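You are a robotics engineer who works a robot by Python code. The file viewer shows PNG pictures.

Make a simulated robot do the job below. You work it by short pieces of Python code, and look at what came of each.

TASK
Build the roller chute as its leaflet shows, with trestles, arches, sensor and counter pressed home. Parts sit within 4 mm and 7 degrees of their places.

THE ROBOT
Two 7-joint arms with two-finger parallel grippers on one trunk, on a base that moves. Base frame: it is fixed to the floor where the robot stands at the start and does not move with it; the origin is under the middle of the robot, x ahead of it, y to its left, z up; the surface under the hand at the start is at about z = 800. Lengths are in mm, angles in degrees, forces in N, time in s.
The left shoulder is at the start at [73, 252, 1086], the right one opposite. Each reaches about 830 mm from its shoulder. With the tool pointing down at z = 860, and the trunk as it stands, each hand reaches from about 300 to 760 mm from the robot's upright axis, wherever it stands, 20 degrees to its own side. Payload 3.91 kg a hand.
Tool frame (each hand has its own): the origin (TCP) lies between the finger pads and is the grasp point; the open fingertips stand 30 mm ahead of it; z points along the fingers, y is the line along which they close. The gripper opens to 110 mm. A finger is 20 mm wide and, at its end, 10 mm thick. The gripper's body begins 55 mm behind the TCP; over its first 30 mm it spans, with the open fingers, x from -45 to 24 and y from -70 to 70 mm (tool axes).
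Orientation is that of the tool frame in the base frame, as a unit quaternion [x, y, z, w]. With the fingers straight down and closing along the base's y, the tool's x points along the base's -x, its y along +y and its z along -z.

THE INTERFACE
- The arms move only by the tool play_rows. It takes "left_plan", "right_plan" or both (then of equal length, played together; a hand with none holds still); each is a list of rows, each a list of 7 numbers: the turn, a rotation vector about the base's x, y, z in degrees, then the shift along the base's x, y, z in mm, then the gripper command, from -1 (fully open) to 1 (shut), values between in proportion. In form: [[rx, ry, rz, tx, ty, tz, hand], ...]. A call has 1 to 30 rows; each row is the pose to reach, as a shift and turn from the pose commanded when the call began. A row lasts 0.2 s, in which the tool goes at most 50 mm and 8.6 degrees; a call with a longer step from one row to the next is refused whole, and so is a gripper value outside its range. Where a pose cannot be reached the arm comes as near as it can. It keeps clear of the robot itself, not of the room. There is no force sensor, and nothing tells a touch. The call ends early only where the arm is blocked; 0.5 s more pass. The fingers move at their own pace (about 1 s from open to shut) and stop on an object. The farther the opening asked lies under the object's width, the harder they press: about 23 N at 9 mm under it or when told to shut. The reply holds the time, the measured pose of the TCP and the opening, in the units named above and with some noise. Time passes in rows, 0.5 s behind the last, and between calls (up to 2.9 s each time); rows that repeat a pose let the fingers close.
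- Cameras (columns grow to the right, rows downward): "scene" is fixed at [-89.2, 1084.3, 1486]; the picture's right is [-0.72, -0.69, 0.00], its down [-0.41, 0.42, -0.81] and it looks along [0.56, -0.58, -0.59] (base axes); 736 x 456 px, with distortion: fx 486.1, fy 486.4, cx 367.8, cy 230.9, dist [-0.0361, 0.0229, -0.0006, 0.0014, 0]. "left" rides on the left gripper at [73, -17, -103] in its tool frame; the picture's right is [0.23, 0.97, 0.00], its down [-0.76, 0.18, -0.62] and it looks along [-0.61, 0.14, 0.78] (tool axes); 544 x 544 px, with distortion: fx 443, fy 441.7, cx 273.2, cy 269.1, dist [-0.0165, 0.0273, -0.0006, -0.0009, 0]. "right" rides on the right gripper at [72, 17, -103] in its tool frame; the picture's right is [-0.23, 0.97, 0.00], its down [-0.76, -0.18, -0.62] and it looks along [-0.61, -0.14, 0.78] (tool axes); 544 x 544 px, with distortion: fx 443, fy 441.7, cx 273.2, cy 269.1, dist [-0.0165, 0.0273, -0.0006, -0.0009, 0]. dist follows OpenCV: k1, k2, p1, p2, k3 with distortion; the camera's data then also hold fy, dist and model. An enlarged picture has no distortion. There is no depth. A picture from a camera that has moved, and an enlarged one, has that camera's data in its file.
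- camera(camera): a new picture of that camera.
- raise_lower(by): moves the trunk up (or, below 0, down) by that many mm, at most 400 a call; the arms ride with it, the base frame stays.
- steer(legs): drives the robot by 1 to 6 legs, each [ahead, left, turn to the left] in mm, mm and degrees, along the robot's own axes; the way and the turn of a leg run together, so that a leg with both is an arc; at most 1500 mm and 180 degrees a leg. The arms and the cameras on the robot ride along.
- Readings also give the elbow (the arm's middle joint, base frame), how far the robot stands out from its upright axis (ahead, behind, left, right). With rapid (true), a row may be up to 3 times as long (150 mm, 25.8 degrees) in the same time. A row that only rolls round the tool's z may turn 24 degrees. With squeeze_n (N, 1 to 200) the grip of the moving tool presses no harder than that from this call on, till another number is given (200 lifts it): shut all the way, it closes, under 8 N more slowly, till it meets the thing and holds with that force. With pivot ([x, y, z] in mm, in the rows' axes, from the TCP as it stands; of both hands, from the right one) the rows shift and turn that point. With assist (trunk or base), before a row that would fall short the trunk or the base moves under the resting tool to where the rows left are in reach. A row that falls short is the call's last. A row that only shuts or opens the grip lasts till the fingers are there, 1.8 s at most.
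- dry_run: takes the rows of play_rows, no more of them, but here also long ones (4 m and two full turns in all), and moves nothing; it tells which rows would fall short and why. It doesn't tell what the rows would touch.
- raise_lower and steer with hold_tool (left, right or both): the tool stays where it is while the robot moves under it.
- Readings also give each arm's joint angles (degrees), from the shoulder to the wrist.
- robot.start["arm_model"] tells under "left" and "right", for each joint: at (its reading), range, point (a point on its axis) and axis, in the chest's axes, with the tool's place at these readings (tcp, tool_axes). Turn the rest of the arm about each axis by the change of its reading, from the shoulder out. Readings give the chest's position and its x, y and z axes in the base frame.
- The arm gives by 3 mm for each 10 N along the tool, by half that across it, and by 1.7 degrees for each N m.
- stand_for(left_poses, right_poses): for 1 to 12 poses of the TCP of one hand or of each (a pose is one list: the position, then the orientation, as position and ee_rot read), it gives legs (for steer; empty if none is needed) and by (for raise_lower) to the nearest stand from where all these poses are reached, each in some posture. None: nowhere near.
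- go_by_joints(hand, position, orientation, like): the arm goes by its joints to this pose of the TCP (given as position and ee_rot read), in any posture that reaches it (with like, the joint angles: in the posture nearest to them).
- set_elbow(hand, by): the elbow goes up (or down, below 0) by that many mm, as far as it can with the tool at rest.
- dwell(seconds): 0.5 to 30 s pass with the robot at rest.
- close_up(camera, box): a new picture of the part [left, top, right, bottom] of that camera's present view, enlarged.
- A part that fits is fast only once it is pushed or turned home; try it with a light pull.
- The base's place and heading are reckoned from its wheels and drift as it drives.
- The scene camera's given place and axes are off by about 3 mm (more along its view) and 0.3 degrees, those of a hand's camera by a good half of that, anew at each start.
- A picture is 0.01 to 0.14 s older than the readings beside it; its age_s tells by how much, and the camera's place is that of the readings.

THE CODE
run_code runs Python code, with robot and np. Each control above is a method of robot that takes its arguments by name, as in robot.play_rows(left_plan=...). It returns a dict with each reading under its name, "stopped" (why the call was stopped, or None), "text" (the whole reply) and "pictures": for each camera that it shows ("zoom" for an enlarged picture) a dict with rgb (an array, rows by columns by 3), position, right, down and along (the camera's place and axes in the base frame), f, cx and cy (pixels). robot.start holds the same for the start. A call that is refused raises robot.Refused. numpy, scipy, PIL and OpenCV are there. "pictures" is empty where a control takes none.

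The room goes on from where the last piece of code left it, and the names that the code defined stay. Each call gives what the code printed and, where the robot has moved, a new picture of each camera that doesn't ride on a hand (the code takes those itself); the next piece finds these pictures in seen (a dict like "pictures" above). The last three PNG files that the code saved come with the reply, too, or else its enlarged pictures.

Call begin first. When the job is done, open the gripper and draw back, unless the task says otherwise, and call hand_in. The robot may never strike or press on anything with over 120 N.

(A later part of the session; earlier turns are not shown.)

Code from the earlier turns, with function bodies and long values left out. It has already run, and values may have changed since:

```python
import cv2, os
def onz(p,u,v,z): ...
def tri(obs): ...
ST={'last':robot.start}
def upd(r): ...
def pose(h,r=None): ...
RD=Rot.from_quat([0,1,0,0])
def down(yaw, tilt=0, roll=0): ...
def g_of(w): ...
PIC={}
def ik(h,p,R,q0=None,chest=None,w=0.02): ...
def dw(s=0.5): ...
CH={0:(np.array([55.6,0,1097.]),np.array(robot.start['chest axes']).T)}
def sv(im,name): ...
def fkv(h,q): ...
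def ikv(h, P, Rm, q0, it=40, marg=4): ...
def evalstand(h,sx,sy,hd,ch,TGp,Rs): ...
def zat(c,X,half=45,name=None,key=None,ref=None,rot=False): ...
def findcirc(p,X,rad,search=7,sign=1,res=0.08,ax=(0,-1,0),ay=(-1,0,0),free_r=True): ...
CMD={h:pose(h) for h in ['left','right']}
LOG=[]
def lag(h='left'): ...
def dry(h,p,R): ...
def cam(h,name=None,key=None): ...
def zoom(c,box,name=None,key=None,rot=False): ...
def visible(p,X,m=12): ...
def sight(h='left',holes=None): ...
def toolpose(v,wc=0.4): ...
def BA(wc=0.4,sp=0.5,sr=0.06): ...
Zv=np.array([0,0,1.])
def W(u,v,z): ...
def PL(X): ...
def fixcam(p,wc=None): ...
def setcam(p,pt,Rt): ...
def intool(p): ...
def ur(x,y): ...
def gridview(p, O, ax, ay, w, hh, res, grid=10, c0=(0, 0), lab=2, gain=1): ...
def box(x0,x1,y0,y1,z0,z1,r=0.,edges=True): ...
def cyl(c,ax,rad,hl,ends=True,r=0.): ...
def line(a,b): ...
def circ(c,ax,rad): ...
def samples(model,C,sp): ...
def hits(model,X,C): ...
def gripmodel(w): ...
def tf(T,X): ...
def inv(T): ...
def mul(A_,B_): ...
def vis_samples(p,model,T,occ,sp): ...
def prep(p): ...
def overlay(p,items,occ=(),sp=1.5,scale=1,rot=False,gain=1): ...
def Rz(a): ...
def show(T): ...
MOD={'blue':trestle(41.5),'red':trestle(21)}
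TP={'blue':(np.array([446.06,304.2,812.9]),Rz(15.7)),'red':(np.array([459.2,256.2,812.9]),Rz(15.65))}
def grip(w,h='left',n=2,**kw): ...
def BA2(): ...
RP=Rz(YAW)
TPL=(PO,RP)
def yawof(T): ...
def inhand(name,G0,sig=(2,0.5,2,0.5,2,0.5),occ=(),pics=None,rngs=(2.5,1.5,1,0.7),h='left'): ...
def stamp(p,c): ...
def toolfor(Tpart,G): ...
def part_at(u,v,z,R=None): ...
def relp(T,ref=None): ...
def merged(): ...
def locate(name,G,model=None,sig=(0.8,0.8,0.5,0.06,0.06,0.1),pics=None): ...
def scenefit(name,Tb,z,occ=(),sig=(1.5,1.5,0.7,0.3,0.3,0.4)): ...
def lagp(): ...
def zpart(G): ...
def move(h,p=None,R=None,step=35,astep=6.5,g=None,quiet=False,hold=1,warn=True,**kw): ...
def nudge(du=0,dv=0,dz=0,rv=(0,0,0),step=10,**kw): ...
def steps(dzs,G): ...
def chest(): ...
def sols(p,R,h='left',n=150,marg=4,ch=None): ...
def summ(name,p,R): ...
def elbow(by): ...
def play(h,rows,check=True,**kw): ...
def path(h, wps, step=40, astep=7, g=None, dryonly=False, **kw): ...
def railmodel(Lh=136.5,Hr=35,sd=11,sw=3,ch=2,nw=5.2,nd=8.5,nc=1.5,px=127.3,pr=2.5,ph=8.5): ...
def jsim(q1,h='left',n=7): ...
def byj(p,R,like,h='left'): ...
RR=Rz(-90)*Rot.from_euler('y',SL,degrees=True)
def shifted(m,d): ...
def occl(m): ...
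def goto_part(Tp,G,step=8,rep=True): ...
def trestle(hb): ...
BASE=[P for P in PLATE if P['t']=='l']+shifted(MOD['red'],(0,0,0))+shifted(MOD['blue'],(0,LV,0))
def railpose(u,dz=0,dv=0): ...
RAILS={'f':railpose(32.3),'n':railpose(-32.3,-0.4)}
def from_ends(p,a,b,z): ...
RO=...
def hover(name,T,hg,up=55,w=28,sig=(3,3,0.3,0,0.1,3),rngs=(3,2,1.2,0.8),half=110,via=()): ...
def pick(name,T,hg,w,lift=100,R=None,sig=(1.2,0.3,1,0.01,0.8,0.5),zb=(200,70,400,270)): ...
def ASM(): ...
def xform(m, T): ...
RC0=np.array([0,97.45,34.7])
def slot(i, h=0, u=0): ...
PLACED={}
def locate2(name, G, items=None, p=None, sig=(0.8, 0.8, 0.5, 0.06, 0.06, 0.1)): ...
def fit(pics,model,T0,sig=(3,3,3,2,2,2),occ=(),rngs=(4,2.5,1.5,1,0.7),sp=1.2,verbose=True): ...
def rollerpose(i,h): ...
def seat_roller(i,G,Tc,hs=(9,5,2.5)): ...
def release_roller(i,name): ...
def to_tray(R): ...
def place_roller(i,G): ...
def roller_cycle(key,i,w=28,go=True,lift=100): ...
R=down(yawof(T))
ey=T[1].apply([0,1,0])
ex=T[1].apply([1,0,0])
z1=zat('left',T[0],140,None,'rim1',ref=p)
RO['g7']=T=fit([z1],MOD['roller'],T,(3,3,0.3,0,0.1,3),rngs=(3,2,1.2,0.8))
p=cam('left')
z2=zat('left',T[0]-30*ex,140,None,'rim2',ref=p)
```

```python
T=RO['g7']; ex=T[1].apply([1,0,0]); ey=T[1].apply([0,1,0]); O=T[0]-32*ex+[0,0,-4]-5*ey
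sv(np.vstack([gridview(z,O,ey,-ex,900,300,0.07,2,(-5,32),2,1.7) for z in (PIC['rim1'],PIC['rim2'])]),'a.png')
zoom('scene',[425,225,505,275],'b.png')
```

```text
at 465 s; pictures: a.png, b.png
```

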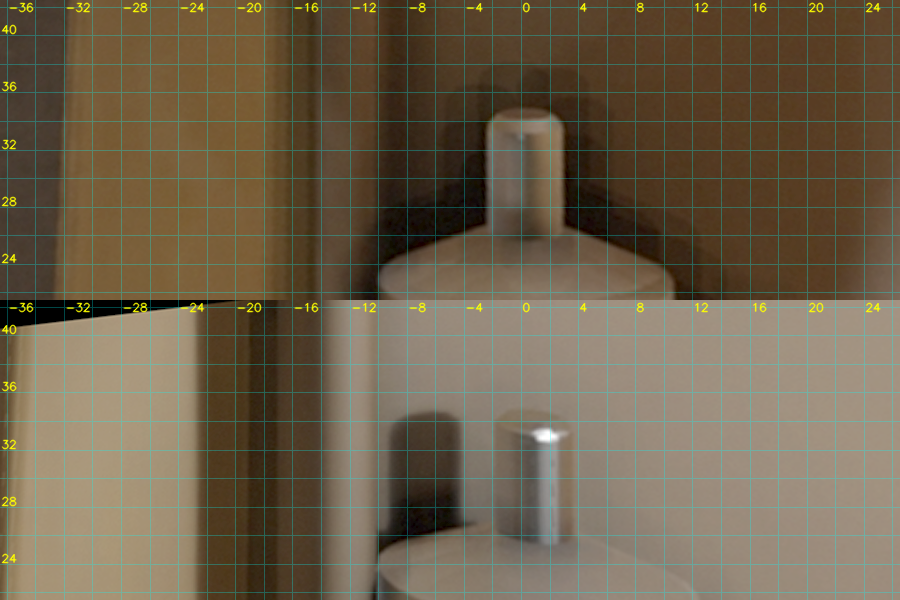

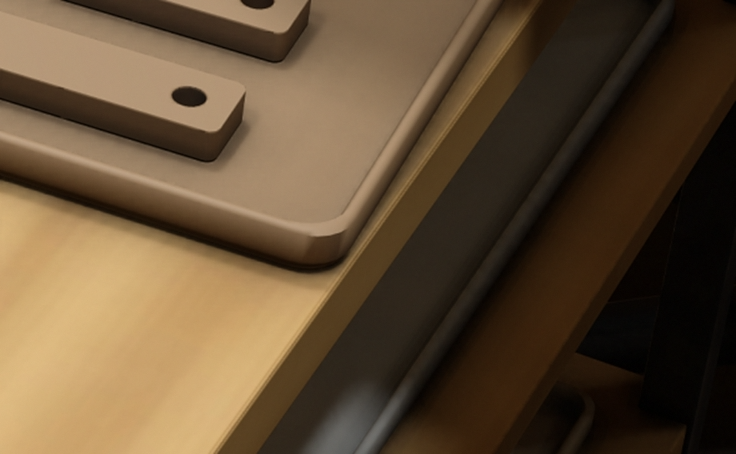

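```python
T=RO['g7']; R=down(yawof(T),0,6)
path('left',[(T[0]+[0,0,85],R)],g=g_of(50))
Tg=(T[0]+0.6*ey,R*RD.inv())
G,im2=pick('roller',Tg,26.0,26,lift=110,R=R); sv(im2,'a.png')
assert fit.frac>0.5 and 17<ST['last']['left_opening']<21
im3=place_roller(7,G)
sv(np.hstack([cv2.resize(x,(400,400),interpolation=cv2.INTER_AREA) for x in (im2,im3)]),'a.png')
```

```text
left cmd [479.44 -78.31 899.01] lag [-1.04  0.51  0.29] [ 0.14  0.07 -0.3 ] open 50.1 q [91.2, 9.5, -89.6, 101.8, 77.0, -88.8, 24.7] elbow [519.4, 233.9, 1089.0]
opening 26.4
left cmd [482.64 -77.42 839.87] lag [-0.54  0.02  3.53] [ 0.05  0.14 -0.29] open 26.4 q [86.3, 9.2, -93.0, 96.8, 71.8, -84.1, 21.1]
lag [-0.54  0.02  3.53]
opening 18.8
fit d [-1.04 -0.16 -0.71 -0.   -0.2   0.07] inl 86/97
in hand [ 1.04 -0.16 26.71] [ 0.   -0.2  -0.07]
left cmd [434.83 644.63 937.71] lag [ 0.17  0.47 -0.81] [-0.08 -0.34  0.1 ] open 18.8 q [81.2, 108.5, -86.6, 112.6, 61.5, -79.0, 33.0] elbow [177.2, 579.4, 1233.9]
fit d [ 0.09 -0.07 -0.25  0.   -0.05 -0.02] inl 78/98
in hand [ 0.94 -0.23 26.97] [-0.   -0.24 -0.04]
   cam shift [ 0.81 -0.18  0.36] [[1.0, -0.4, 0.1], [1.2, 0.2, 0.3], [0.8, 0.1, 0.2]]
hover err [ 1.21  1.38 -0.21] [29.87 -0.25  0.05]
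   cam shift [-1.03 -0.88  0.1 ] [[-0.7, -1.1, -0.0], [-0.5, -0.6, -0.1], [-1.1, -0.6, -0.0]]
 h 9 err [ 0.11 -0.19  0.27] lag [-0.09  0.74  0.78] [-0.18 -0.28 -0.03]
   cam shift [-0.22 -0.72  0.15] [[0.0, -1.0, 0.0], [0.2, -0.3, 0.0], [-0.3, -0.5, 0.1]]
 h 5 err [ 0.13 -0.52  0.13] lag [0.71 0.37 0.16] [-0.18 -0.28 -0.03]
   cam shift [-0.65 -0.79 -0.13] [[-0.4, -1.1, -0.3], [-0.2, -0.3, -0.2], [-0.7, -0.5, -0.2]]
 h 2.5 err [ 0.17 -0.59  0.19] lag [0.63 0.22 0.24] [-0.18 -0.28 -0.03]
opening 23.8
fit d [ 0.46 -0.66  0.19 -0.   -0.15 -0.04] inl 143/158
seated err [ 0.46 -0.66  0.19] [-0.   -0.15 -0.04]
at 487 s; pictures: scene, a.png
```

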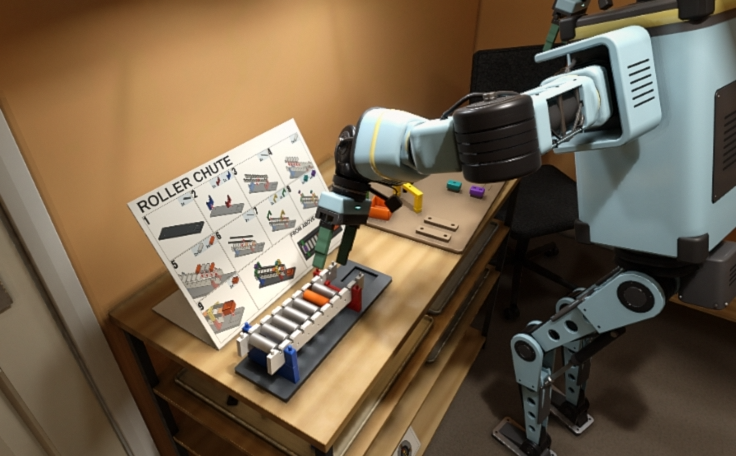

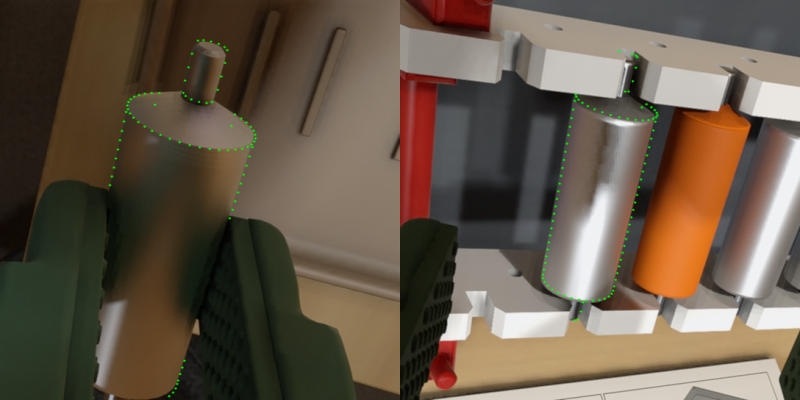

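```python
path('left',to_tray(down(-20)),step=45,astep=8)
path('left',[([730,30,960],down(-5))])
T=RO['g1']
for R in (down(-5.3,0,12),down(-5.3,-8,12)):
    print(path('left',[(T[0]+[0,0,80],R),(T[0]+[0,0,26],R)],dryonly=True))
for lv in (0,50,100):
    Rb=Rz(-7.1).as_matrix(); ch=(np.array([124.5,3.7,0])+Rb@CH[lv][0],Rb@CH[lv][1])
    for R in (down(-5.3,0,12),down(-5.3,0,0)):
        q,e=ik('left',T[0]-26*R.apply([0,0,1]),R,chest=ch); print(lv,q.round(),round(e,1))
```

```text
left cmd [530. 300. 965.] lag [0.8 0.1 0.2] [ 0.    0.   -0.04] open 70.4 q [91.2, 75.6, -78.3, 128.2, 82.6, -88.1, 39.4] elbow [347.8, 549.0, 1171.9]
left cmd [730.  30. 960.] lag [-0.3  1.3  1.4] [ 0.11 -0.   -0.27] open 70.4 q [99.6, 15.4, -80.3, 65.3, 78.2, -92.2, 50.7] elbow [533.3, 270.5, 1142.4]
left hand would fall short: row 3, 4, 5, 6 (row 3: the arm is stretched; short by 25.0 mm and 3.0 degrees; the last pose is in reach with the trunk moved by -100.0 mm; with assist the robot looks for a place from which the rows are in reach)
left hand would fall short: row 4, 5, 6 (row 4: the arm is stretched; short by 6.0 mm and 0.0 degrees; the last pose is in reach with the trunk moved by -150.0 mm; with assist the robot looks for a place from which the rows are in reach)
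0 [110.   2. -74.  33.  81. -84.  31.] 0.0
0 [114. -10. -80.  14.  77. -86.  26.] 0.2
50 [103.  -8. -76.  11.  84. -76.  18.] 6.0
50 [104. -11. -83.  11.  78. -78.  24.] 14.0
100 [ 93.  -7. -79.  11.  85. -67.  17.] 23.9
100 [ 94. -11. -86.  11.  79. -69.  24.] 31.4
at 492 s; pictures: scene
```

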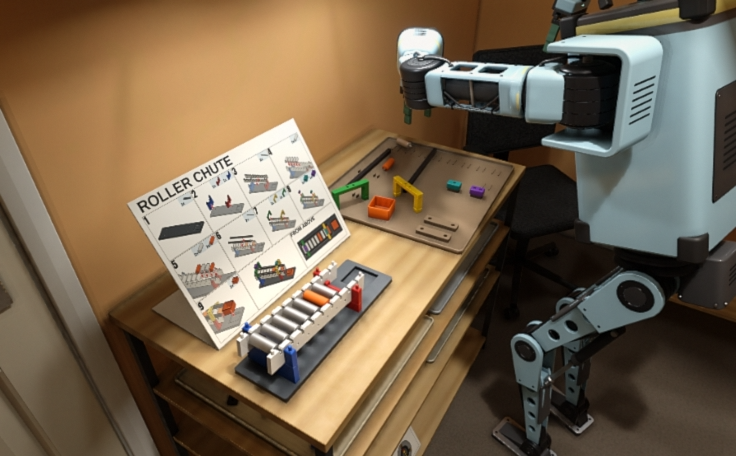

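```python
r=upd(robot.raise_lower(by=-115,hold_tool='both')); print(r['stopped'],r['chest position'],r['left_joint angles'],r['left_elbow'],r['right_position'],r['right_elbow'],lag())
if np.linalg.norm(lag()[0])>2: CMD['left']=pose('left')
R=down(-5.3,0,12); T=RO['g1']
print(path('left',[(T[0]+[0,0,80],R),(T[0]+[0,0,26],R)],dryonly=True))
path('left',[(T[0]+[-10,5,80],down(-5.3,0,10))]); dw(); p=cam('left'); z=zat('left',T[0],120,None,'g1z',ref=p)
RO['g1']=T=fit([z],MOD['roller'],T,(3,3,0.3,0,0.1,3),rngs=(3,2,1.2,0.8)); print(show(T))
sv(np.hstack([overlay(z,[(MOD['roller'],T)],gain=1.4),gridview(z,T[0]-[0,0,1],T[1].apply([1,0,0]),T[1].apply([0,1,0]),544,544,0.16,5,(0,0),2,1.6)]),'a.png')
```

```text
None [184.2, -2.6, 1086.9] [119.5, 18.2, -73.4, 74.6, 83.8, -105.0, 57.7] [563.4, 279.2, 1074.7] [479.2, -242.6, 1162.0] [339.1, -503.1, 1222.3] (array([-0.4,  0.2,  1.6]), array([-0.  , -0.11,  0.19]))
every row is in reach
left cmd [802.17 -12.22 893.99] lag [-1.37  1.42 -0.19] [ 0.02  0.34 -0.02] open 70.4 q [114.9, 6.0, -71.6, 44.4, 80.7, -91.7, 38.7] elbow [564.2, 209.9, 1048.2]
fit d [ 0.78  2.86 -0.01 -0.    0.    0.68] inl 162/180
pos [813.21 -14.44 813.99] ypr [-4.64  0.    0.  ]
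at 496 s; pictures: scene, a.png
```

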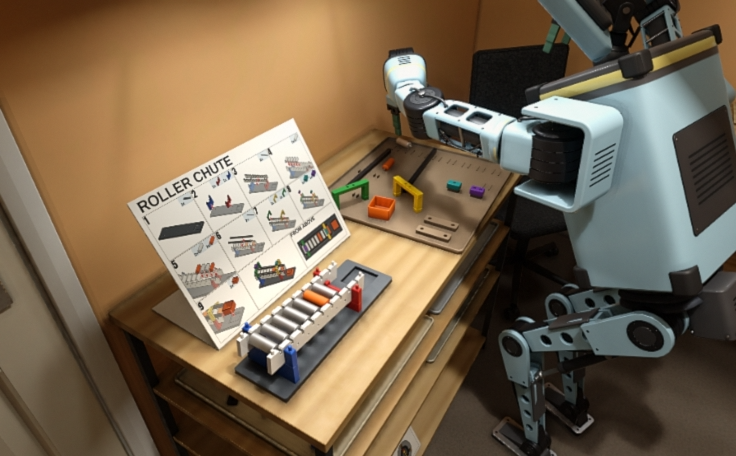

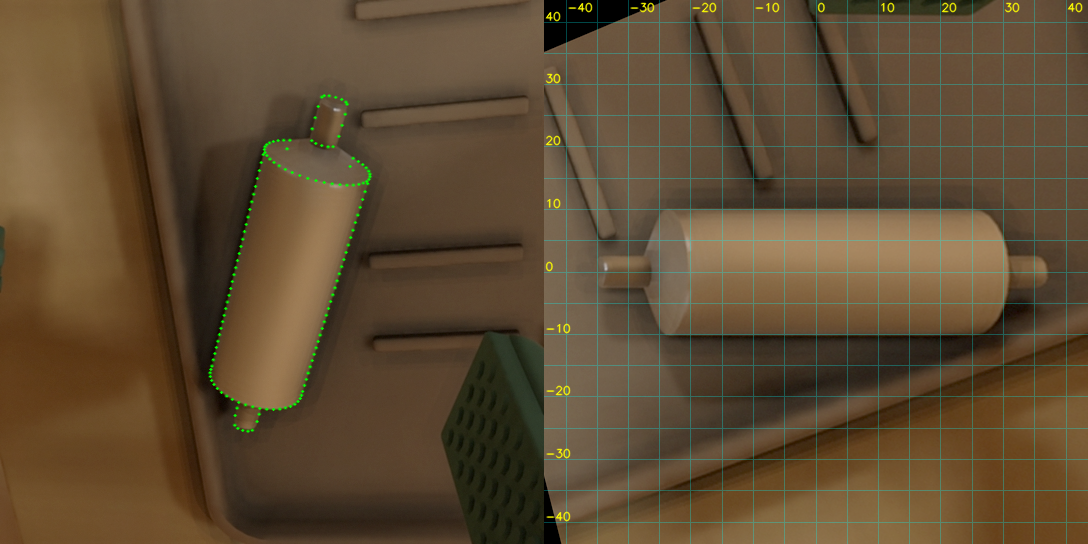

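```python
dw(2); z=zat('left',T[0],120); T2=fit([z],MOD['roller'],T,(3,3,0.3,0,0.1,3),rngs=(2,1.2,0.8)); assert np.linalg.norm(T2[0]-T[0])<0.6
R=down(yawof(T),0,10); ex=T[1].apply([1,0,0]); Tg=(T[0]-6*ex,R*RD.inv())
g=Tg[0]-26.3*R.apply([0,0,1])
grip(26); move('left',g+[0,0,22],R,step=20,quiet=True); dw()
z=zoom('left',(200,40,400,240)); T2=fit([z],MOD['roller'],T,(3,3,0.3,0,0.1,3),rngs=(2,1.2,0.8)); print('in tool',mul(inv(z['tool']),T2)[0], 'expected',mul(inv(CMD['left']),T)[0])
for dz in (8,3,0):
    move('left',g+[0,0,dz],R,step=8,quiet=True); print(dz,lag()[0])
grip(0,n=3); dw()
G0=mul(inv((g,R)),(T[0],R*RD.inv()))
move('left',g+[0,0,6],R,step=3,quiet=True); move('left',g+[-10,5,50],R,step=20,quiet=True); dw()
G,qs=inhand('roller',G0,sig=(1.2,0.3,1,0.01,0.8,0.5),pics=[zoom('left',(200,70,400,270))]); im2=overlay(qs[0],[(MOD['roller'],G)],gain=1.3); sv(im2,'a.png')
assert fit.frac>0.5 and 17<ST['last']['left_opening']<21
path('left',[([720,40,950],down(-5))])
r=upd(robot.raise_lower(by=115,hold_tool='both')); print(r['stopped'],r['chest position'],r['left_joint angles'],r['right_position'],lag())
```

```text
fit d [ 0.04 -0.06 -0.01 -0.    0.   -0.  ] inl 159/180
opening 25.9
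fit d [ 0.31  0.7   0.02 -0.   -0.   -0.04] inl 131/142
in tool [-6.27  3.96 47.2 ] expected [-6.    3.82 47.97]
8 [-0.1  -0.8   0.11]
3 [-0.5  -0.7  -1.29]
0 [-1.2  -0.6  -1.29]
opening 18.8
fit d [ 0.21 -0.01 -0.04  0.   -0.08 -0.  ] inl 73/84
in hand [-6.21 -0.01 26.34] [-0.   -0.08  0.  ]
left cmd [720.  40. 950.] lag [ 1.2 -0.4 -0.9] [-0.   -0.   -0.16] open 18.8 q [118.1, 20.7, -74.3, 78.6, 84.2, -103.7, 59.0] elbow [562.8, 296.0, 1069.3]
None [152.9, 1.9, 1204.8] [99.7, 18.0, -83.3, 69.0, 79.9, -90.0, 52.5] [478.3, -240.2, 1159.1] (array([ 1.7,  0.2, -1.4]), array([-0.  , -0.  , -0.16]))
at 510 s; pictures: scene, a.png
```

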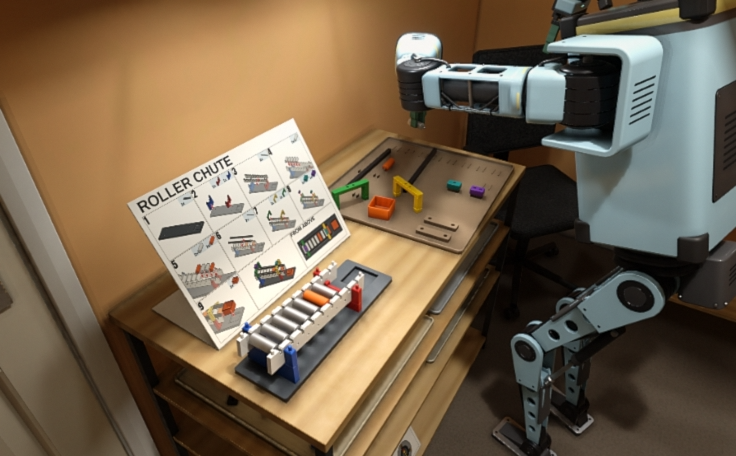

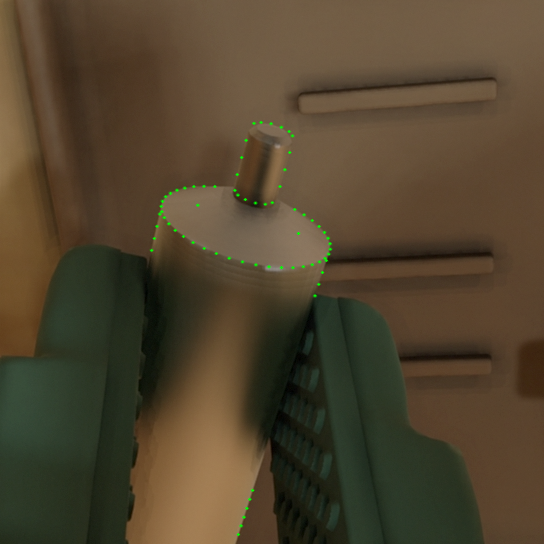

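```python
im3=place_roller(8,G); sv(im3,'a.png')
```

```text
left cmd [433.63 615.91 934.4 ] lag [1.87 0.39 0.5 ] [0.09 0.06 0.04] open 18.8 q [86.3, 106.7, -91.6, 116.8, 59.1, -83.1, 37.8] elbow [178.8, 582.2, 1227.0]
fit d [ 0.07 -0.02 -0.01 -0.    0.05 -0.03] inl 64/84
in hand [-6.28 -0.03 26.35] [-0.   -0.04  0.03]
   cam shift [-1.15  0.5   0.1 ] [[-1.0, 0.4, 0.1], [-0.6, 0.7, 0.0], [-1.2, 0.7, -0.0]]
hover err [2.13 0.34 0.45] [30.03 -0.04  0.08]
   cam shift [ 0.21 -0.4  -0.05] [[0.3, -0.6, -0.0], [0.4, -0.2, -0.0], [0.1, -0.3, -0.1]]
 h 9 err [ 0.28 -0.2  -0.7 ] lag [ 2.53 -0.04 -0.14] [-0.04 -0.16 -0.02]
   cam shift [-0.42 -0.43 -0.03] [[-0.2, -0.6, 0.0], [0.0, -0.2, -0.1], [-0.5, -0.3, -0.1]]
 h 5 err [-0.35  0.23 -0.78] lag [ 1.43  0.33 -0.66] [-0.04 -0.16 -0.02]
   cam shift [-1.49 -0.06  0.15] [[-1.4, -0.2, 0.0], [-0.5, 0.3, 0.1], [-1.5, 0.1, -0.1]]
 h 2.5 err [-0.22 -0.   -0.64] lag [ 0.24 -0.19  0.22] [-0.04 -0.16 -0.02]
opening 23.6
fit d [-0.31 -0.69  0.06 -0.   -0.24 -0.14] inl 129/147
seated err [-0.31 -0.69  0.06] [-0.   -0.24 -0.14]
at 523 s; pictures: scene, a.png
```

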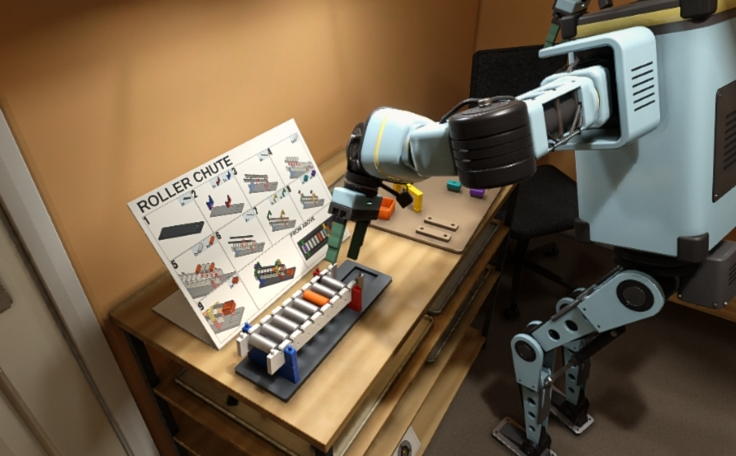

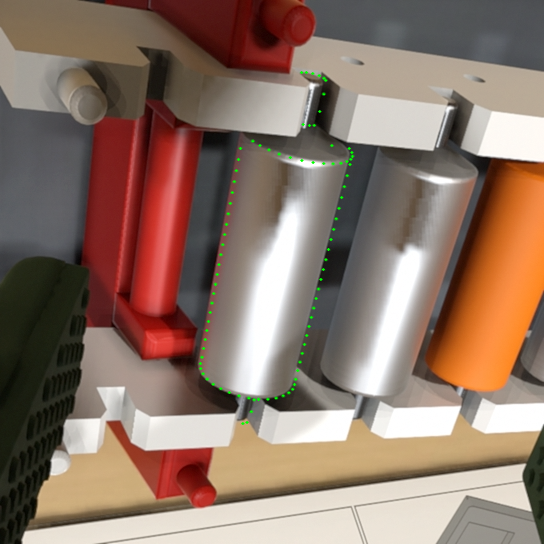

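```python
def resync(n=5):
    es=np.array([l[2] for l in LOG[-n:] if l[0]=='left' and np.linalg.norm(l[2])<3.2]); m=es.mean(0); CMD['left']=(CMD['left'][0]+m,CMD['left'][1]); print('resync',m,len(es))
resync(7)
p2=PIC['su2']; ys=[tf(inv(RO['o1']),onz(p2,u-544,v,804)) for u,v in ((827,197),(1000,140))]; print(ys)
assert min(y[1] for y in ys)>27
roller_cycle('o1',9,w=27)
```

```text
resync [1.35 0.26 0.23] 7
[array([92.07, 29.47, -9.99]), array([-21.78,  37.02,  -9.98])]
left cmd [530. 300. 965.] lag [-1.9 -0.2 -1.4] [ 0.06 -0.15  0.08] open 69.4 q [91.2, 75.6, -79.2, 128.3, 82.1, -87.5, 14.8] elbow [348.2, 550.1, 1171.5]
left cmd [749.56 128.17 894.48] lag [1.24 0.23 0.32] [-0.09  0.07 -0.16] open 69.4 q [95.8, 26.0, -85.7, 65.3, 79.6, -83.2, -24.3] elbow [521.4, 329.8, 1127.1]
fit d [ 0.61  0.93  0.   -0.    0.    0.16] inl 171/182
pos [750.64 127.9  813.99] ypr [-70.62   0.    -0.  ]
opening 27.4
left cmd [750.64 127.9  861.49] lag [-2.64 -0.7  -1.99] [-0.09  0.07 -0.41] open 27.4 q [92.8, 24.5, -86.0, 62.1, 77.9, -80.1, -25.6]
lag [-2.14 -0.    0.01]
opening 18.5
fit d [-0.24  0.08  0.04 -0.   -0.02 -0.07] inl 84/92
in hand [ 0.24  0.08 25.46] [ 0.   -0.02  0.07]
left cmd [445.76 590.44 930.65] lag [ 0.74 -1.34 -0.65] [ 0.08  0.07 -0.13] open 18.5 q [84.8, 103.8, -90.1, 119.2, 59.1, -85.5, 42.4] elbow [198.4, 583.0, 1221.5]
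fit d [ 0.11 -0.04 -0.07  0.   -0.03 -0.02] inl 76/92
in hand [ 0.13  0.04 25.53] [ 0.   -0.04  0.09]
   cam shift [-0.19 -0.72  0.11] [[-0.0, -0.8, 0.0], [0.3, -0.2, -0.0], [-0.3, -0.5, 0.0]]
hover err [ 0.86  0.18 -0.71] [30.05  0.05 -0.05]
   cam shift [ 0.21 -0.6  -0.06] [[0.4, -0.6, -0.3], [0.6, -0.4, -0.0], [0.1, -0.4, -0.2]]
 h 9 err [-0.57  0.38 -0.23] lag [ 0.62 -0.19 -1.55] [0.1  0.14 0.01]
   cam shift [-0.42 -0.56  0.  ] [[-0.2, -0.6, -0.2], [0.2, -0.2, -0.1], [-0.5, -0.3, -0.1]]
 h 5 err [-0.39  0.32  0.26] lag [-0.57  0.6  -0.37] [ 0.09  0.03 -0.02]
   cam shift [-0.14 -0.2   0.16] [[0.1, -0.3, 0.1], [0.1, -0.0, 0.1], [-0.3, -0.0, 0.2]]
 h 2.5 err [-0.54 -0.13  0.48] lag [-0.48 -0.19  0.41] [ 0.09  0.03 -0.02]
opening 23.7
fit d [-0.54 -0.37 -0.05 -0.    0.23  0.18] inl 135/156
seated err [-0.54 -0.37 -0.05] [-0.    0.23  0.18]
at 548 s; pictures: scene, a.png
```

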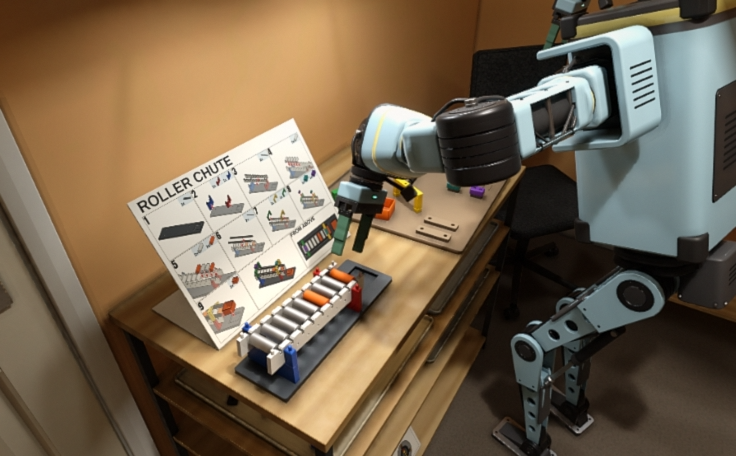

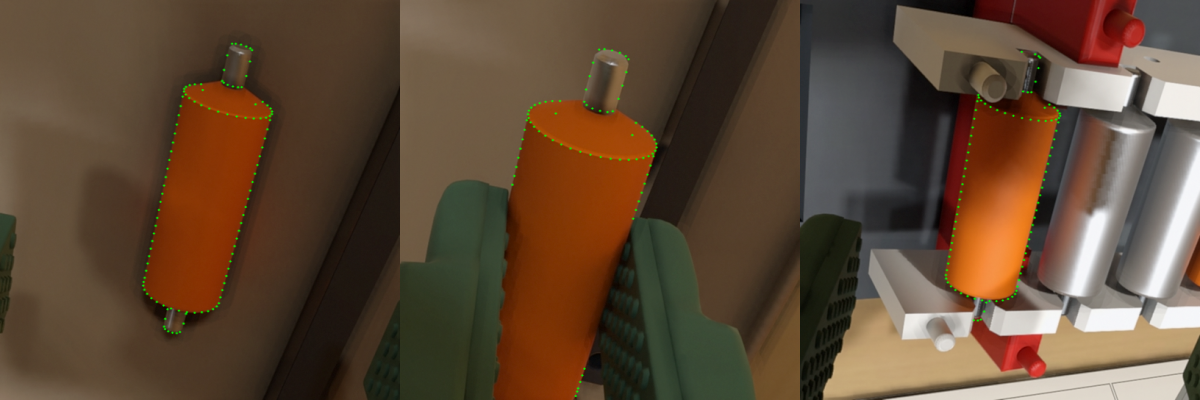

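```python
hA1,e1=tri([(PIC['ra1'],351,191),(PIC['ra2'],393,235),(PIC['ra3'],395,197)]); hA0,e0=tri([(PIC['su1'],372,326),(PIC['su2'],631-544,75)]); print(hA1,e1,hA0,e0,np.linalg.norm(hA1-hA0))
path('left',to_tray(down(0)),step=45,astep=8)
path('left',[([610,170,930],down(15,-5))],g=-1); dw(); p=cam('left',None,'st1'); z1=zat('left',hA1,50,None,'st1z',ref=p)
path('left',[([640,170,930],down(-70,0))]); dw(); p=cam('left',None,'st2'); z2=zat('left',hA1,50,None,'st2z',ref=p)
sv(np.hstack([(255*(z['rgb']/255.)**0.6).astype(np.uint8) for z in (z1,z2)]),'a.png')
sv(np.hstack([PIC['st1']['rgb'][:380],PIC['st2']['rgb'][:380]]),'b.png')
```

```text
[625.43 195.73 817.09] [0.4, 0.59, 0.23] [710.17 -43.27 818.65] [0.07, 0.07] 253.58422712822957
left cmd [530. 300. 965.] lag [-1.6  1.3 -0.6] [-0.   -0.11  0.11] open 69.9 q [91.2, 75.8, -79.2, 128.3, 82.2, -87.4, 59.7] elbow [346.6, 546.9, 1170.0]
left cmd [610. 170. 930.] lag [-0.6  1.3 -0.4] [ 0.02  0.15 -0.16] open 110.0 q [93.3, 48.2, -83.4, 112.2, 72.9, -88.5, 85.7] elbow [465.2, 445.9, 1131.6]
left cmd [640. 170. 930.] lag [-0.2 -0.8 -0.3] [-0.16 -0.03 -0.21] open 110.0 q [97.4, 45.2, -87.3, 101.7, 80.4, -85.8, -6.4] elbow [481.1, 433.9, 1146.0]
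at 556 s; pictures: scene, a.png, b.png
```

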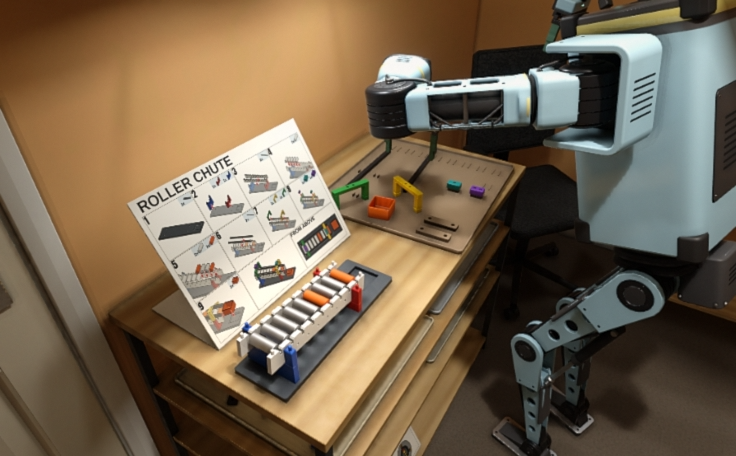

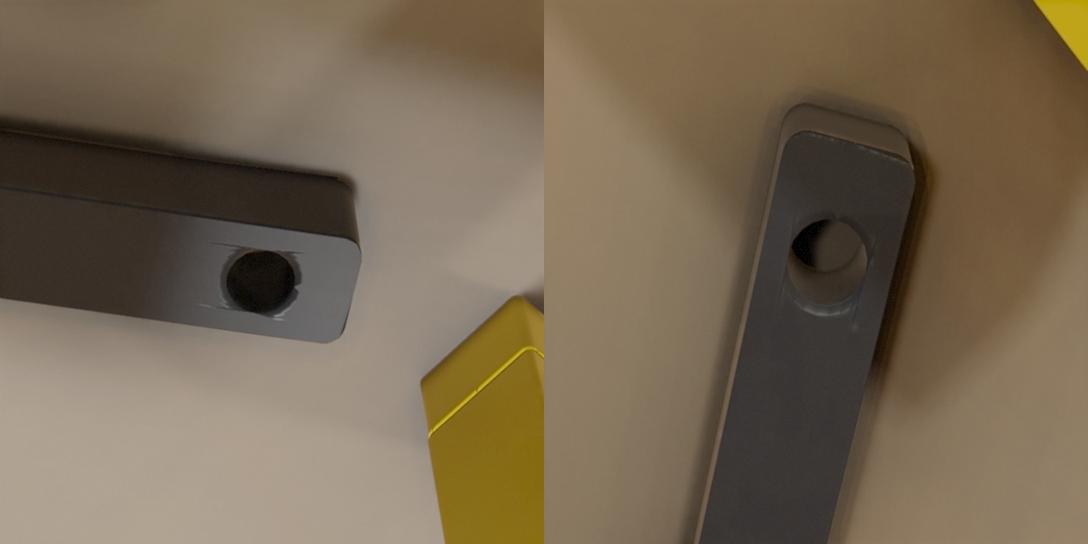

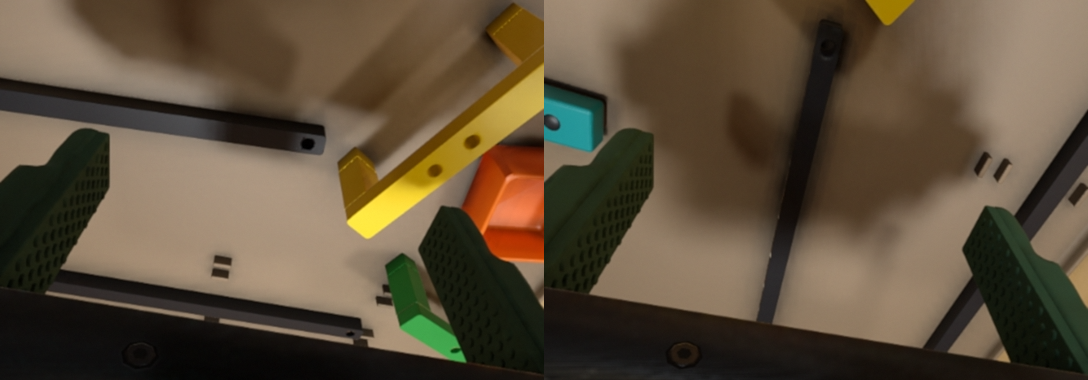

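```python
z1,z2=PIC['st1z'],PIC['st2z']
hA1,e=tri([(z1,261,283),(z2,827-544,266)]); print(hA1,e)
hA0b=onz(PIC['su2'],631-544,75,hA1[2]); d=hA1-hA0b; print(np.linalg.norm(d)); d/=np.linalg.norm(d); nrm=np.cross(Zv,d)
print(findcirc(z2,hA1,3.2,search=2,res=0.04),findcirc(z1,hA1,3.2,search=2,res=0.04))
sv(np.hstack([gridview(z2,hA1,d,nrm,500,360,0.06,1,(0,0),2,1.8),gridview(z1,hA1+5*nrm-[0,0,5],-d,Zv,500,360,0.06,1,(0,-5),2,1.8)]),'a.png')
```

```text
[626.79 195.29 817.47] [0.09, 0.09]
253.2768746899021
(array([626.8 , 195.68, 817.47]), np.float64(3.264239707768516), np.float64(0.1757713182937159)) (array([626.6 , 195.18, 817.47]), np.float64(3.225449454781365), np.float64(0.4196946532804726))
at 556 s; pictures: a.png
```

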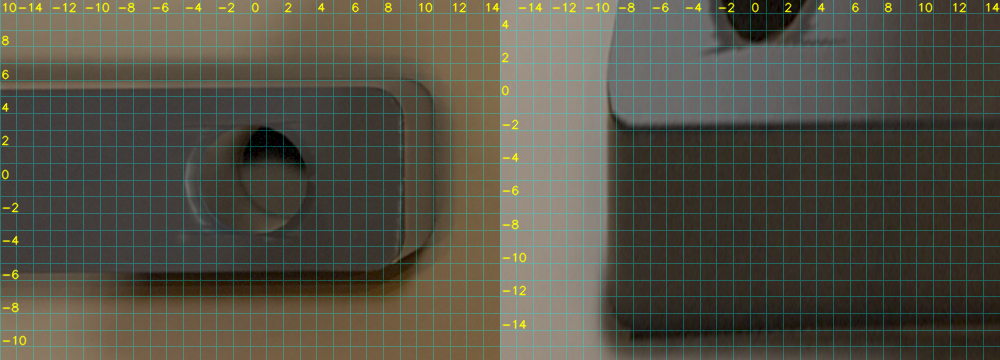

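```python
def stripmodel(Lh=136.2,hx=127.2,Hs=12.5):
    m=[box(-Lh+0.1,Lh-0.1,-5.4,5.4,0.1,Hs-0.1,edges=False)]
    for y in (-5.5,5.5):
        for z in (0,Hs): m.append(line((-Lh+1.8,y,z),(Lh-1.8,y,z)))
    for s_ in (-1,1):
        m+=[line((s_*Lh,-4,z),(s_*Lh,4,z)) for z in (0,Hs)]+[circ((s_*hx,0,Hs),2,3.25)]
    return m
MOD['strip']=stripmodel()
RS=down(-70.4)
path('left',[([*(hA0b[:2]+25*d[:2]),930],RS)]); dw(); p=cam('left',None,'st3'); z3=zat('left',hA0b,50,None,'st3z',ref=p)
path('left',[([*(hA0b[:2]+[-25,0]),930],down(10,-5))]); dw(); p=cam('left',None,'st4'); z4=zat('left',hA0b,50,None,'st4z',ref=p)
c=(hA1+hA0b)/2-[0,0,12.5]; T=(c,Rz(-70.5))
T=fit([z1,z2,z3,z4,PIC['st1'],PIC['st2'],PIC['st3'],PIC['st4']],MOD['strip'],T,(2,2,2,0.5,0.5,1),rngs=(2,1.2,0.8,0.6),sp=0.8); print(show(T)); TP['stripA']=T
for zz,s_ in (([z1,z2],-1),([z3,z4],1)):
    Te=fit(zz,MOD['strip'],T,(2,2,2,0.01,0.01,0.01),rngs=(1.2,0.8,0.6),sp=0.4)
sv(np.hstack([overlay(z,[(MOD['strip'],T)],gain=1.6,sp=0.8) for z in (z3,z4)]),'a.png')
```

```text
left cmd [702.23 -20.16 930.  ] lag [-0.43 -1.04 -0.9 ] [ 0.07  0.09 -0.06] open 110.0 q [99.9, 10.0, -87.8, 64.7, 81.1, -86.3, -8.5] elbow [531.4, 236.6, 1143.0]
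left cmd [685.5  -43.76 930.  ] lag [-1.1  -0.64 -0.8 ] [-0.44  0.01 -0.02] open 110.0 q [98.1, 8.9, -85.0, 71.2, 73.2, -87.9, 79.1] elbow [530.0, 229.7, 1131.4]
fit d [ 0.36  0.94 -1.34  0.23  0.39  0.23] inl 2334/2856
pos [669.65  75.74 803.63] ypr [-70.27   0.39   0.23]
fit d [ 0.01  0.09 -0.02  0.   -0.    0.  ] inl 551/644
fit d [-0.36  0.06  0.58 -0.   -0.    0.  ] inl 583/633
at 562 s; pictures: scene, a.png
```

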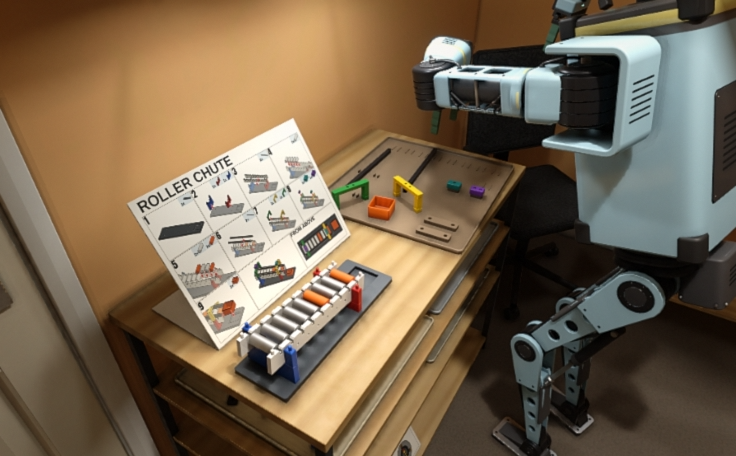

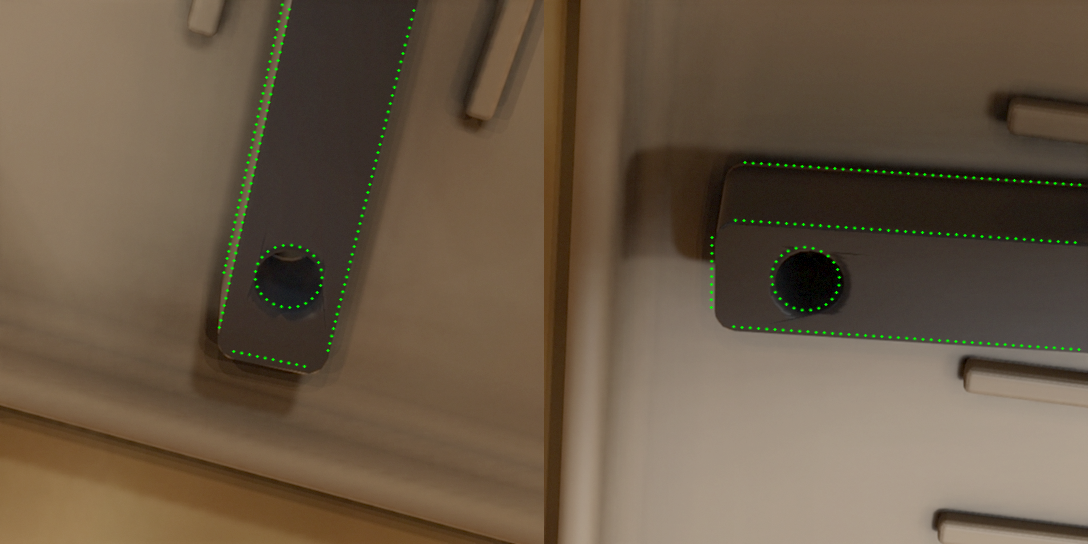

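```python
T=(np.array([669.6,75.9,804.0]),Rz(-70.27))
path('left',[(T[0]+[0,0,90],down(-70.27))],g=g_of(40))
G,im=pick('strip',T,34,24,lift=125,sig=(0.01,0.3,0.8,0.3,0.3,0.3),zb=(220,0,420,200))
def strippose(k,h,du=0,dv=0):
    u={'f':32.1,'n':-32.2}[k]; c=RC0+RR.apply([0,0,35+h])+[u+du,dv,0]; return part_at(*c,RR)
Tt=toolfor(strippose('f',45),G)
path('left',[([530,330,985],down(-79)),Tt],step=35)
move('left',*toolfor(strippose('f',12),G),step=12); dw()
Tc,p=locate2('strip',G); print(*relp(Tc),'want',*relp(strippose('f',12)))
Tb=mul(p['tool'],G)
za=zat('scene',tf(Tb,[-127,0,0]),38); zb=zat('scene',tf(Tb,[127,0,0]),38)
it=[(MOD['strip'],Tb),(MOD['rail'],RAILS['f'])]
sv(np.hstack([im,overlay(p,[(MOD['strip'],Tb)]+ASM(),sp=2)]),'a.png')
sv(np.hstack([overlay(z,it,gain=1.4,sp=2)[:,110:630] for z in (za,zb)]),'b.png')
```

```text
left cmd [669.6  75.9 894. ] lag [-2.7  0.3 -0.2] [ 0.09 -0.07 -0.1 ] open 40.4 q [96.6, 28.1, -90.2, 86.1, 78.7, -82.8, -4.4] elbow [515.8, 337.7, 1128.1]
opening 24.3
lag [-1.4  0.1 -1.7]
opening 9.9
fit d [ 0.    0.13  0.28 -0.04  0.03 -0.09] inl 120/121
in hand [-0.    0.13 33.72] [0.04 0.03 0.09]
left cmd [451.18 714.22 962.35] lag [-0.78 -0.02  0.45] [ 0.14 -0.01 -0.05] open 9.9 q [98.0, 107.8, -90.6, 85.0, 88.6, -77.8, -92.5] elbow [174.6, 582.6, 1212.9]
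left cmd [450.44 717.59 929.53] lag [-0.54  0.01 -0.33] [ 0.14 -0.01 -0.05] open 9.9 q [96.4, 106.4, -95.3, 83.3, 89.9, -71.7, -92.8]
   cam shift [ 0.72 -0.03 -0.25] [[1.0, -0.2, -0.1], [-0.1, 0.1, -0.0], [0.8, 0.1, -0.0]]
[31.16 92.34 81.71] [  4.8    4.76 -89.91] want [32.1  92.54 81.44] [  4.71   4.71 -89.91]
at 578 s; pictures: scene, a.png, b.png
```

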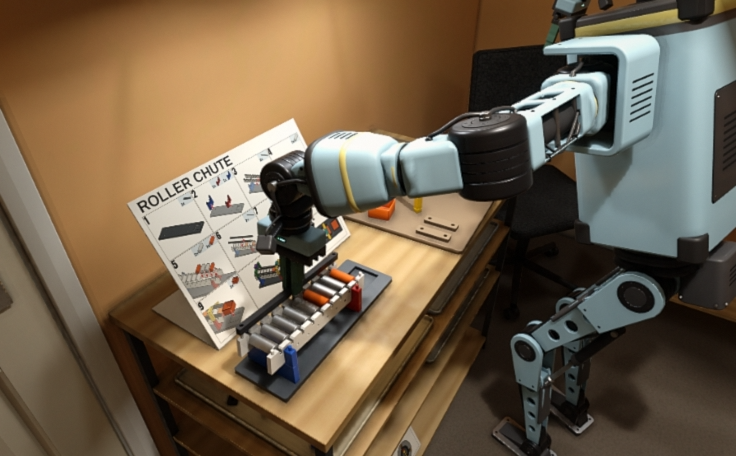

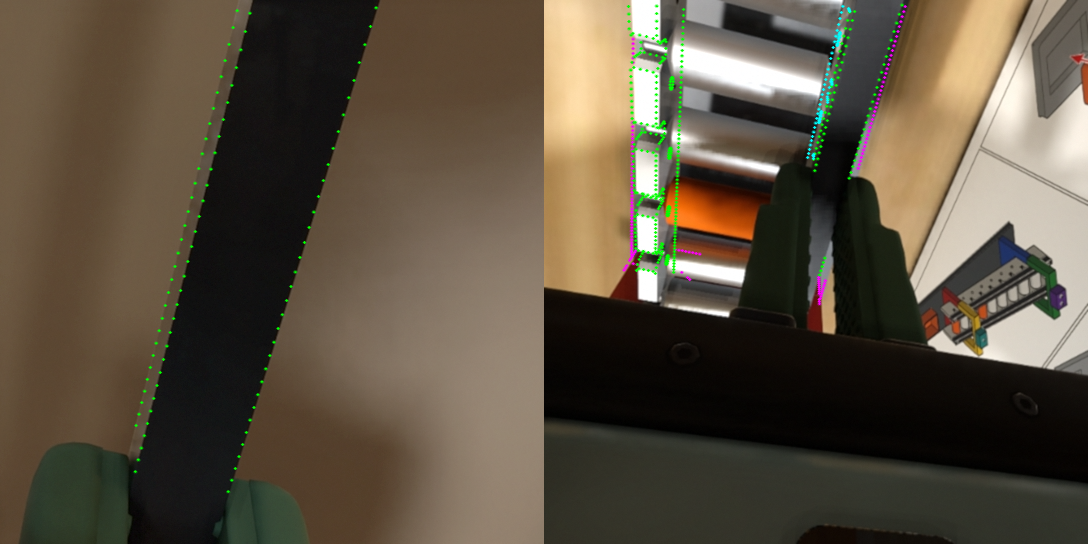

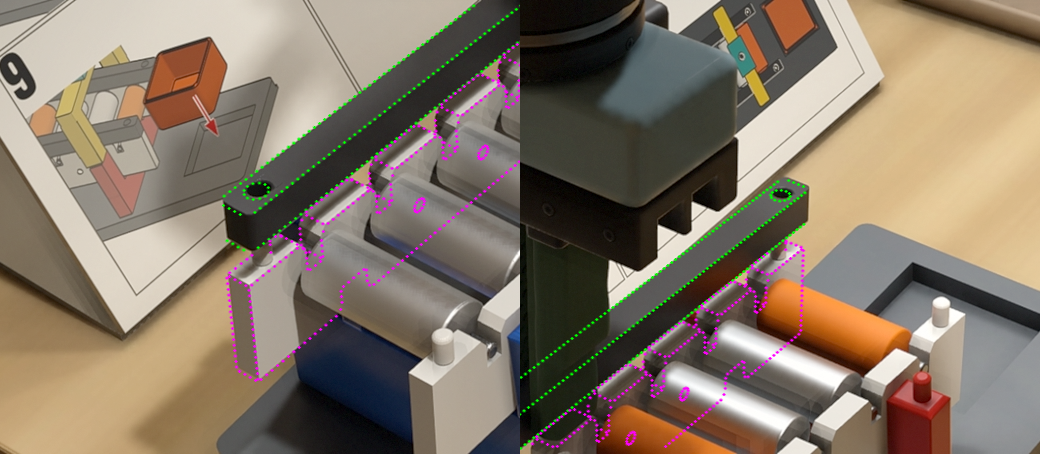

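```python
def endcheck(k,Tb,tool,zs=None):
    zs=zs or [zat('scene',tf(Tb,[s_*127,0,0]),38) for s_ in (-1,1)]
    occ=[(gripmodel(12),tool)]+[(MOD['roller'],T) for n,T in PLACED.items() if n.startswith('roller')]+[(BASE,TPL),(MOD['rail'],RAILS['n' if k=='f' else 'f'])]
    out=[]
    for z,s_ in zip(zs,(-1,1)):
        Tr=fit([z],MOD['rail'],RAILS[k],(1.5,1.5,0.01,0.01,0.01,0.01),occ+[(MOD['strip'],Tb)],rngs=(1.8,1.2,0.8),verbose=False,sp=0.7)
        Ts=fit([z],MOD['strip'],Tb,(2,2,0.01,0.01,0.01,0.01),occ+[(MOD['rail'],RAILS[k])],rngs=(2,1.2,0.8),verbose=False,sp=0.5)
        e=mul(inv(Tr),(tf(Ts,[s_*127.2,0,0]),Ts[1]))[0]-[s_*127.2,0,35]
        print('end',s_,'hole-peg: dV %.2f dU %.2f h %.2f'%(-e[0],e[1],e[2]),' rail shift',RP.inv().apply(Tr[0]-RAILS[k][0])); out.append(e)
    return out,zs
o,_=endcheck('f',(Tc[0],Tb[1]),p['tool'],[za,zb])
```

```text
end -1 hole-peg: dV -0.54 dU -0.63 h 12.56  rail shift [ 0.35 -0.5  -0.05]
end 1 hole-peg: dV 0.27 dU -0.56 h 12.14  rail shift [ 0.25 -0.52 -0.05]
at 578 s; pictures: none, as the robot has not moved
```

```python
def lower_strip(k,G,du,dv):
    for h_ in (9.5,7,5,2.5,0.5,-1.5,-3):
        move('left',*toolfor(strippose(k,h_,du,dv),G),step=3,quiet=True,warn=False); dw()
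        Tc,p=locate2('strip',G); e=relp(Tc)[0]-relp(strippose(k,h_))[0]; print(' h',h_,'err',e,'lag',*lagp())
        if e[2]>1.9: break
    return h_,p
h_,p=lower_strip('f',G,0.8,0.1)
Tb=mul(p['tool'],G)
zs=[zat('scene',tf(Tb,[s_*127,0,0]),38) for s_ in (-1,1)]
sv(np.hstack([overlay(z,[(MOD['strip'],strippose('f',0))],gain=1.4,sp=3)[:,110:630] for z in zs]),'b.png')
```

```text
cam shift [-0.02  0.11 -0.01] [[0.1, 0.0, -0.1], [-0.1, 0.1, 0.0], [-0.0, 0.1, 0.1]]
 h 9.5 err [ 0.41  0.28 -0.07] lag [-0.17  0.84 -0.54] [ 0.13 -0.04 -0.05]
   cam shift [ 0.14  0.14 -0.  ] [[0.3, -0.0, -0.0], [-0.0, -0.0, -0.0], [0.1, 0.2, 0.0]]
 h 7 err [ 0.38 -0.08  0.3 ] lag [-1.38  0.23  0.04] [ 0.13 -0.04 -0.05]
   cam shift [ 0.32  0.09 -0.17] [[0.5, -0.1, -0.1], [-0.1, 0.0, -0.0], [0.4, 0.2, -0.0]]
 h 5 err [ 0.47 -0.32 -0.  ] lag [-0.73  0.18  0.43] [ 0.13 -0.04 -0.05]
   cam shift [ 0.39  0.27 -0.01] [[0.5, -0.0, -0.0], [0.3, -0.1, 0.0], [0.4, 0.3, -0.0]]
 h 2.5 err [ 0.52 -0.53 -0.61] lag [-0.93 -0.55 -1.58] [ 0.13 -0.04 -0.05]
   cam shift [-0.11  0.34  0.13] [[0.0, -0.0, -0.0], [-0.1, -0.1, -0.0], [-0.2, 0.4, 0.1]]
 h 0.5 err [ 0.49 -0.49 -0.03] lag [-0.67  0.42 -0.19] [ 0.13 -0.04 -0.05]
   cam shift [ 0.06  0.45 -0.15] [[-0.0, -0.0, -0.0], [0.1, -0.1, -0.0], [0.1, 0.6, -0.0]]
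 h -1.5 err [ 0.96 -0.41  0.22] lag [0.05 0.25 0.2 ] [ 0.04 -0.11 -0.05]
   cam shift [ 0.14  0.55 -0.39] [[-0.1, -0.0, -0.0], [0.1, -0.1, 0.0], [0.3, 0.8, -0.1]]
 h -3 err [ 0.88 -0.58  1.32] lag [0.05 0.1  1.69] [-0.05 -0.18 -0.05]
at 586 s; pictures: scene, b.png
```

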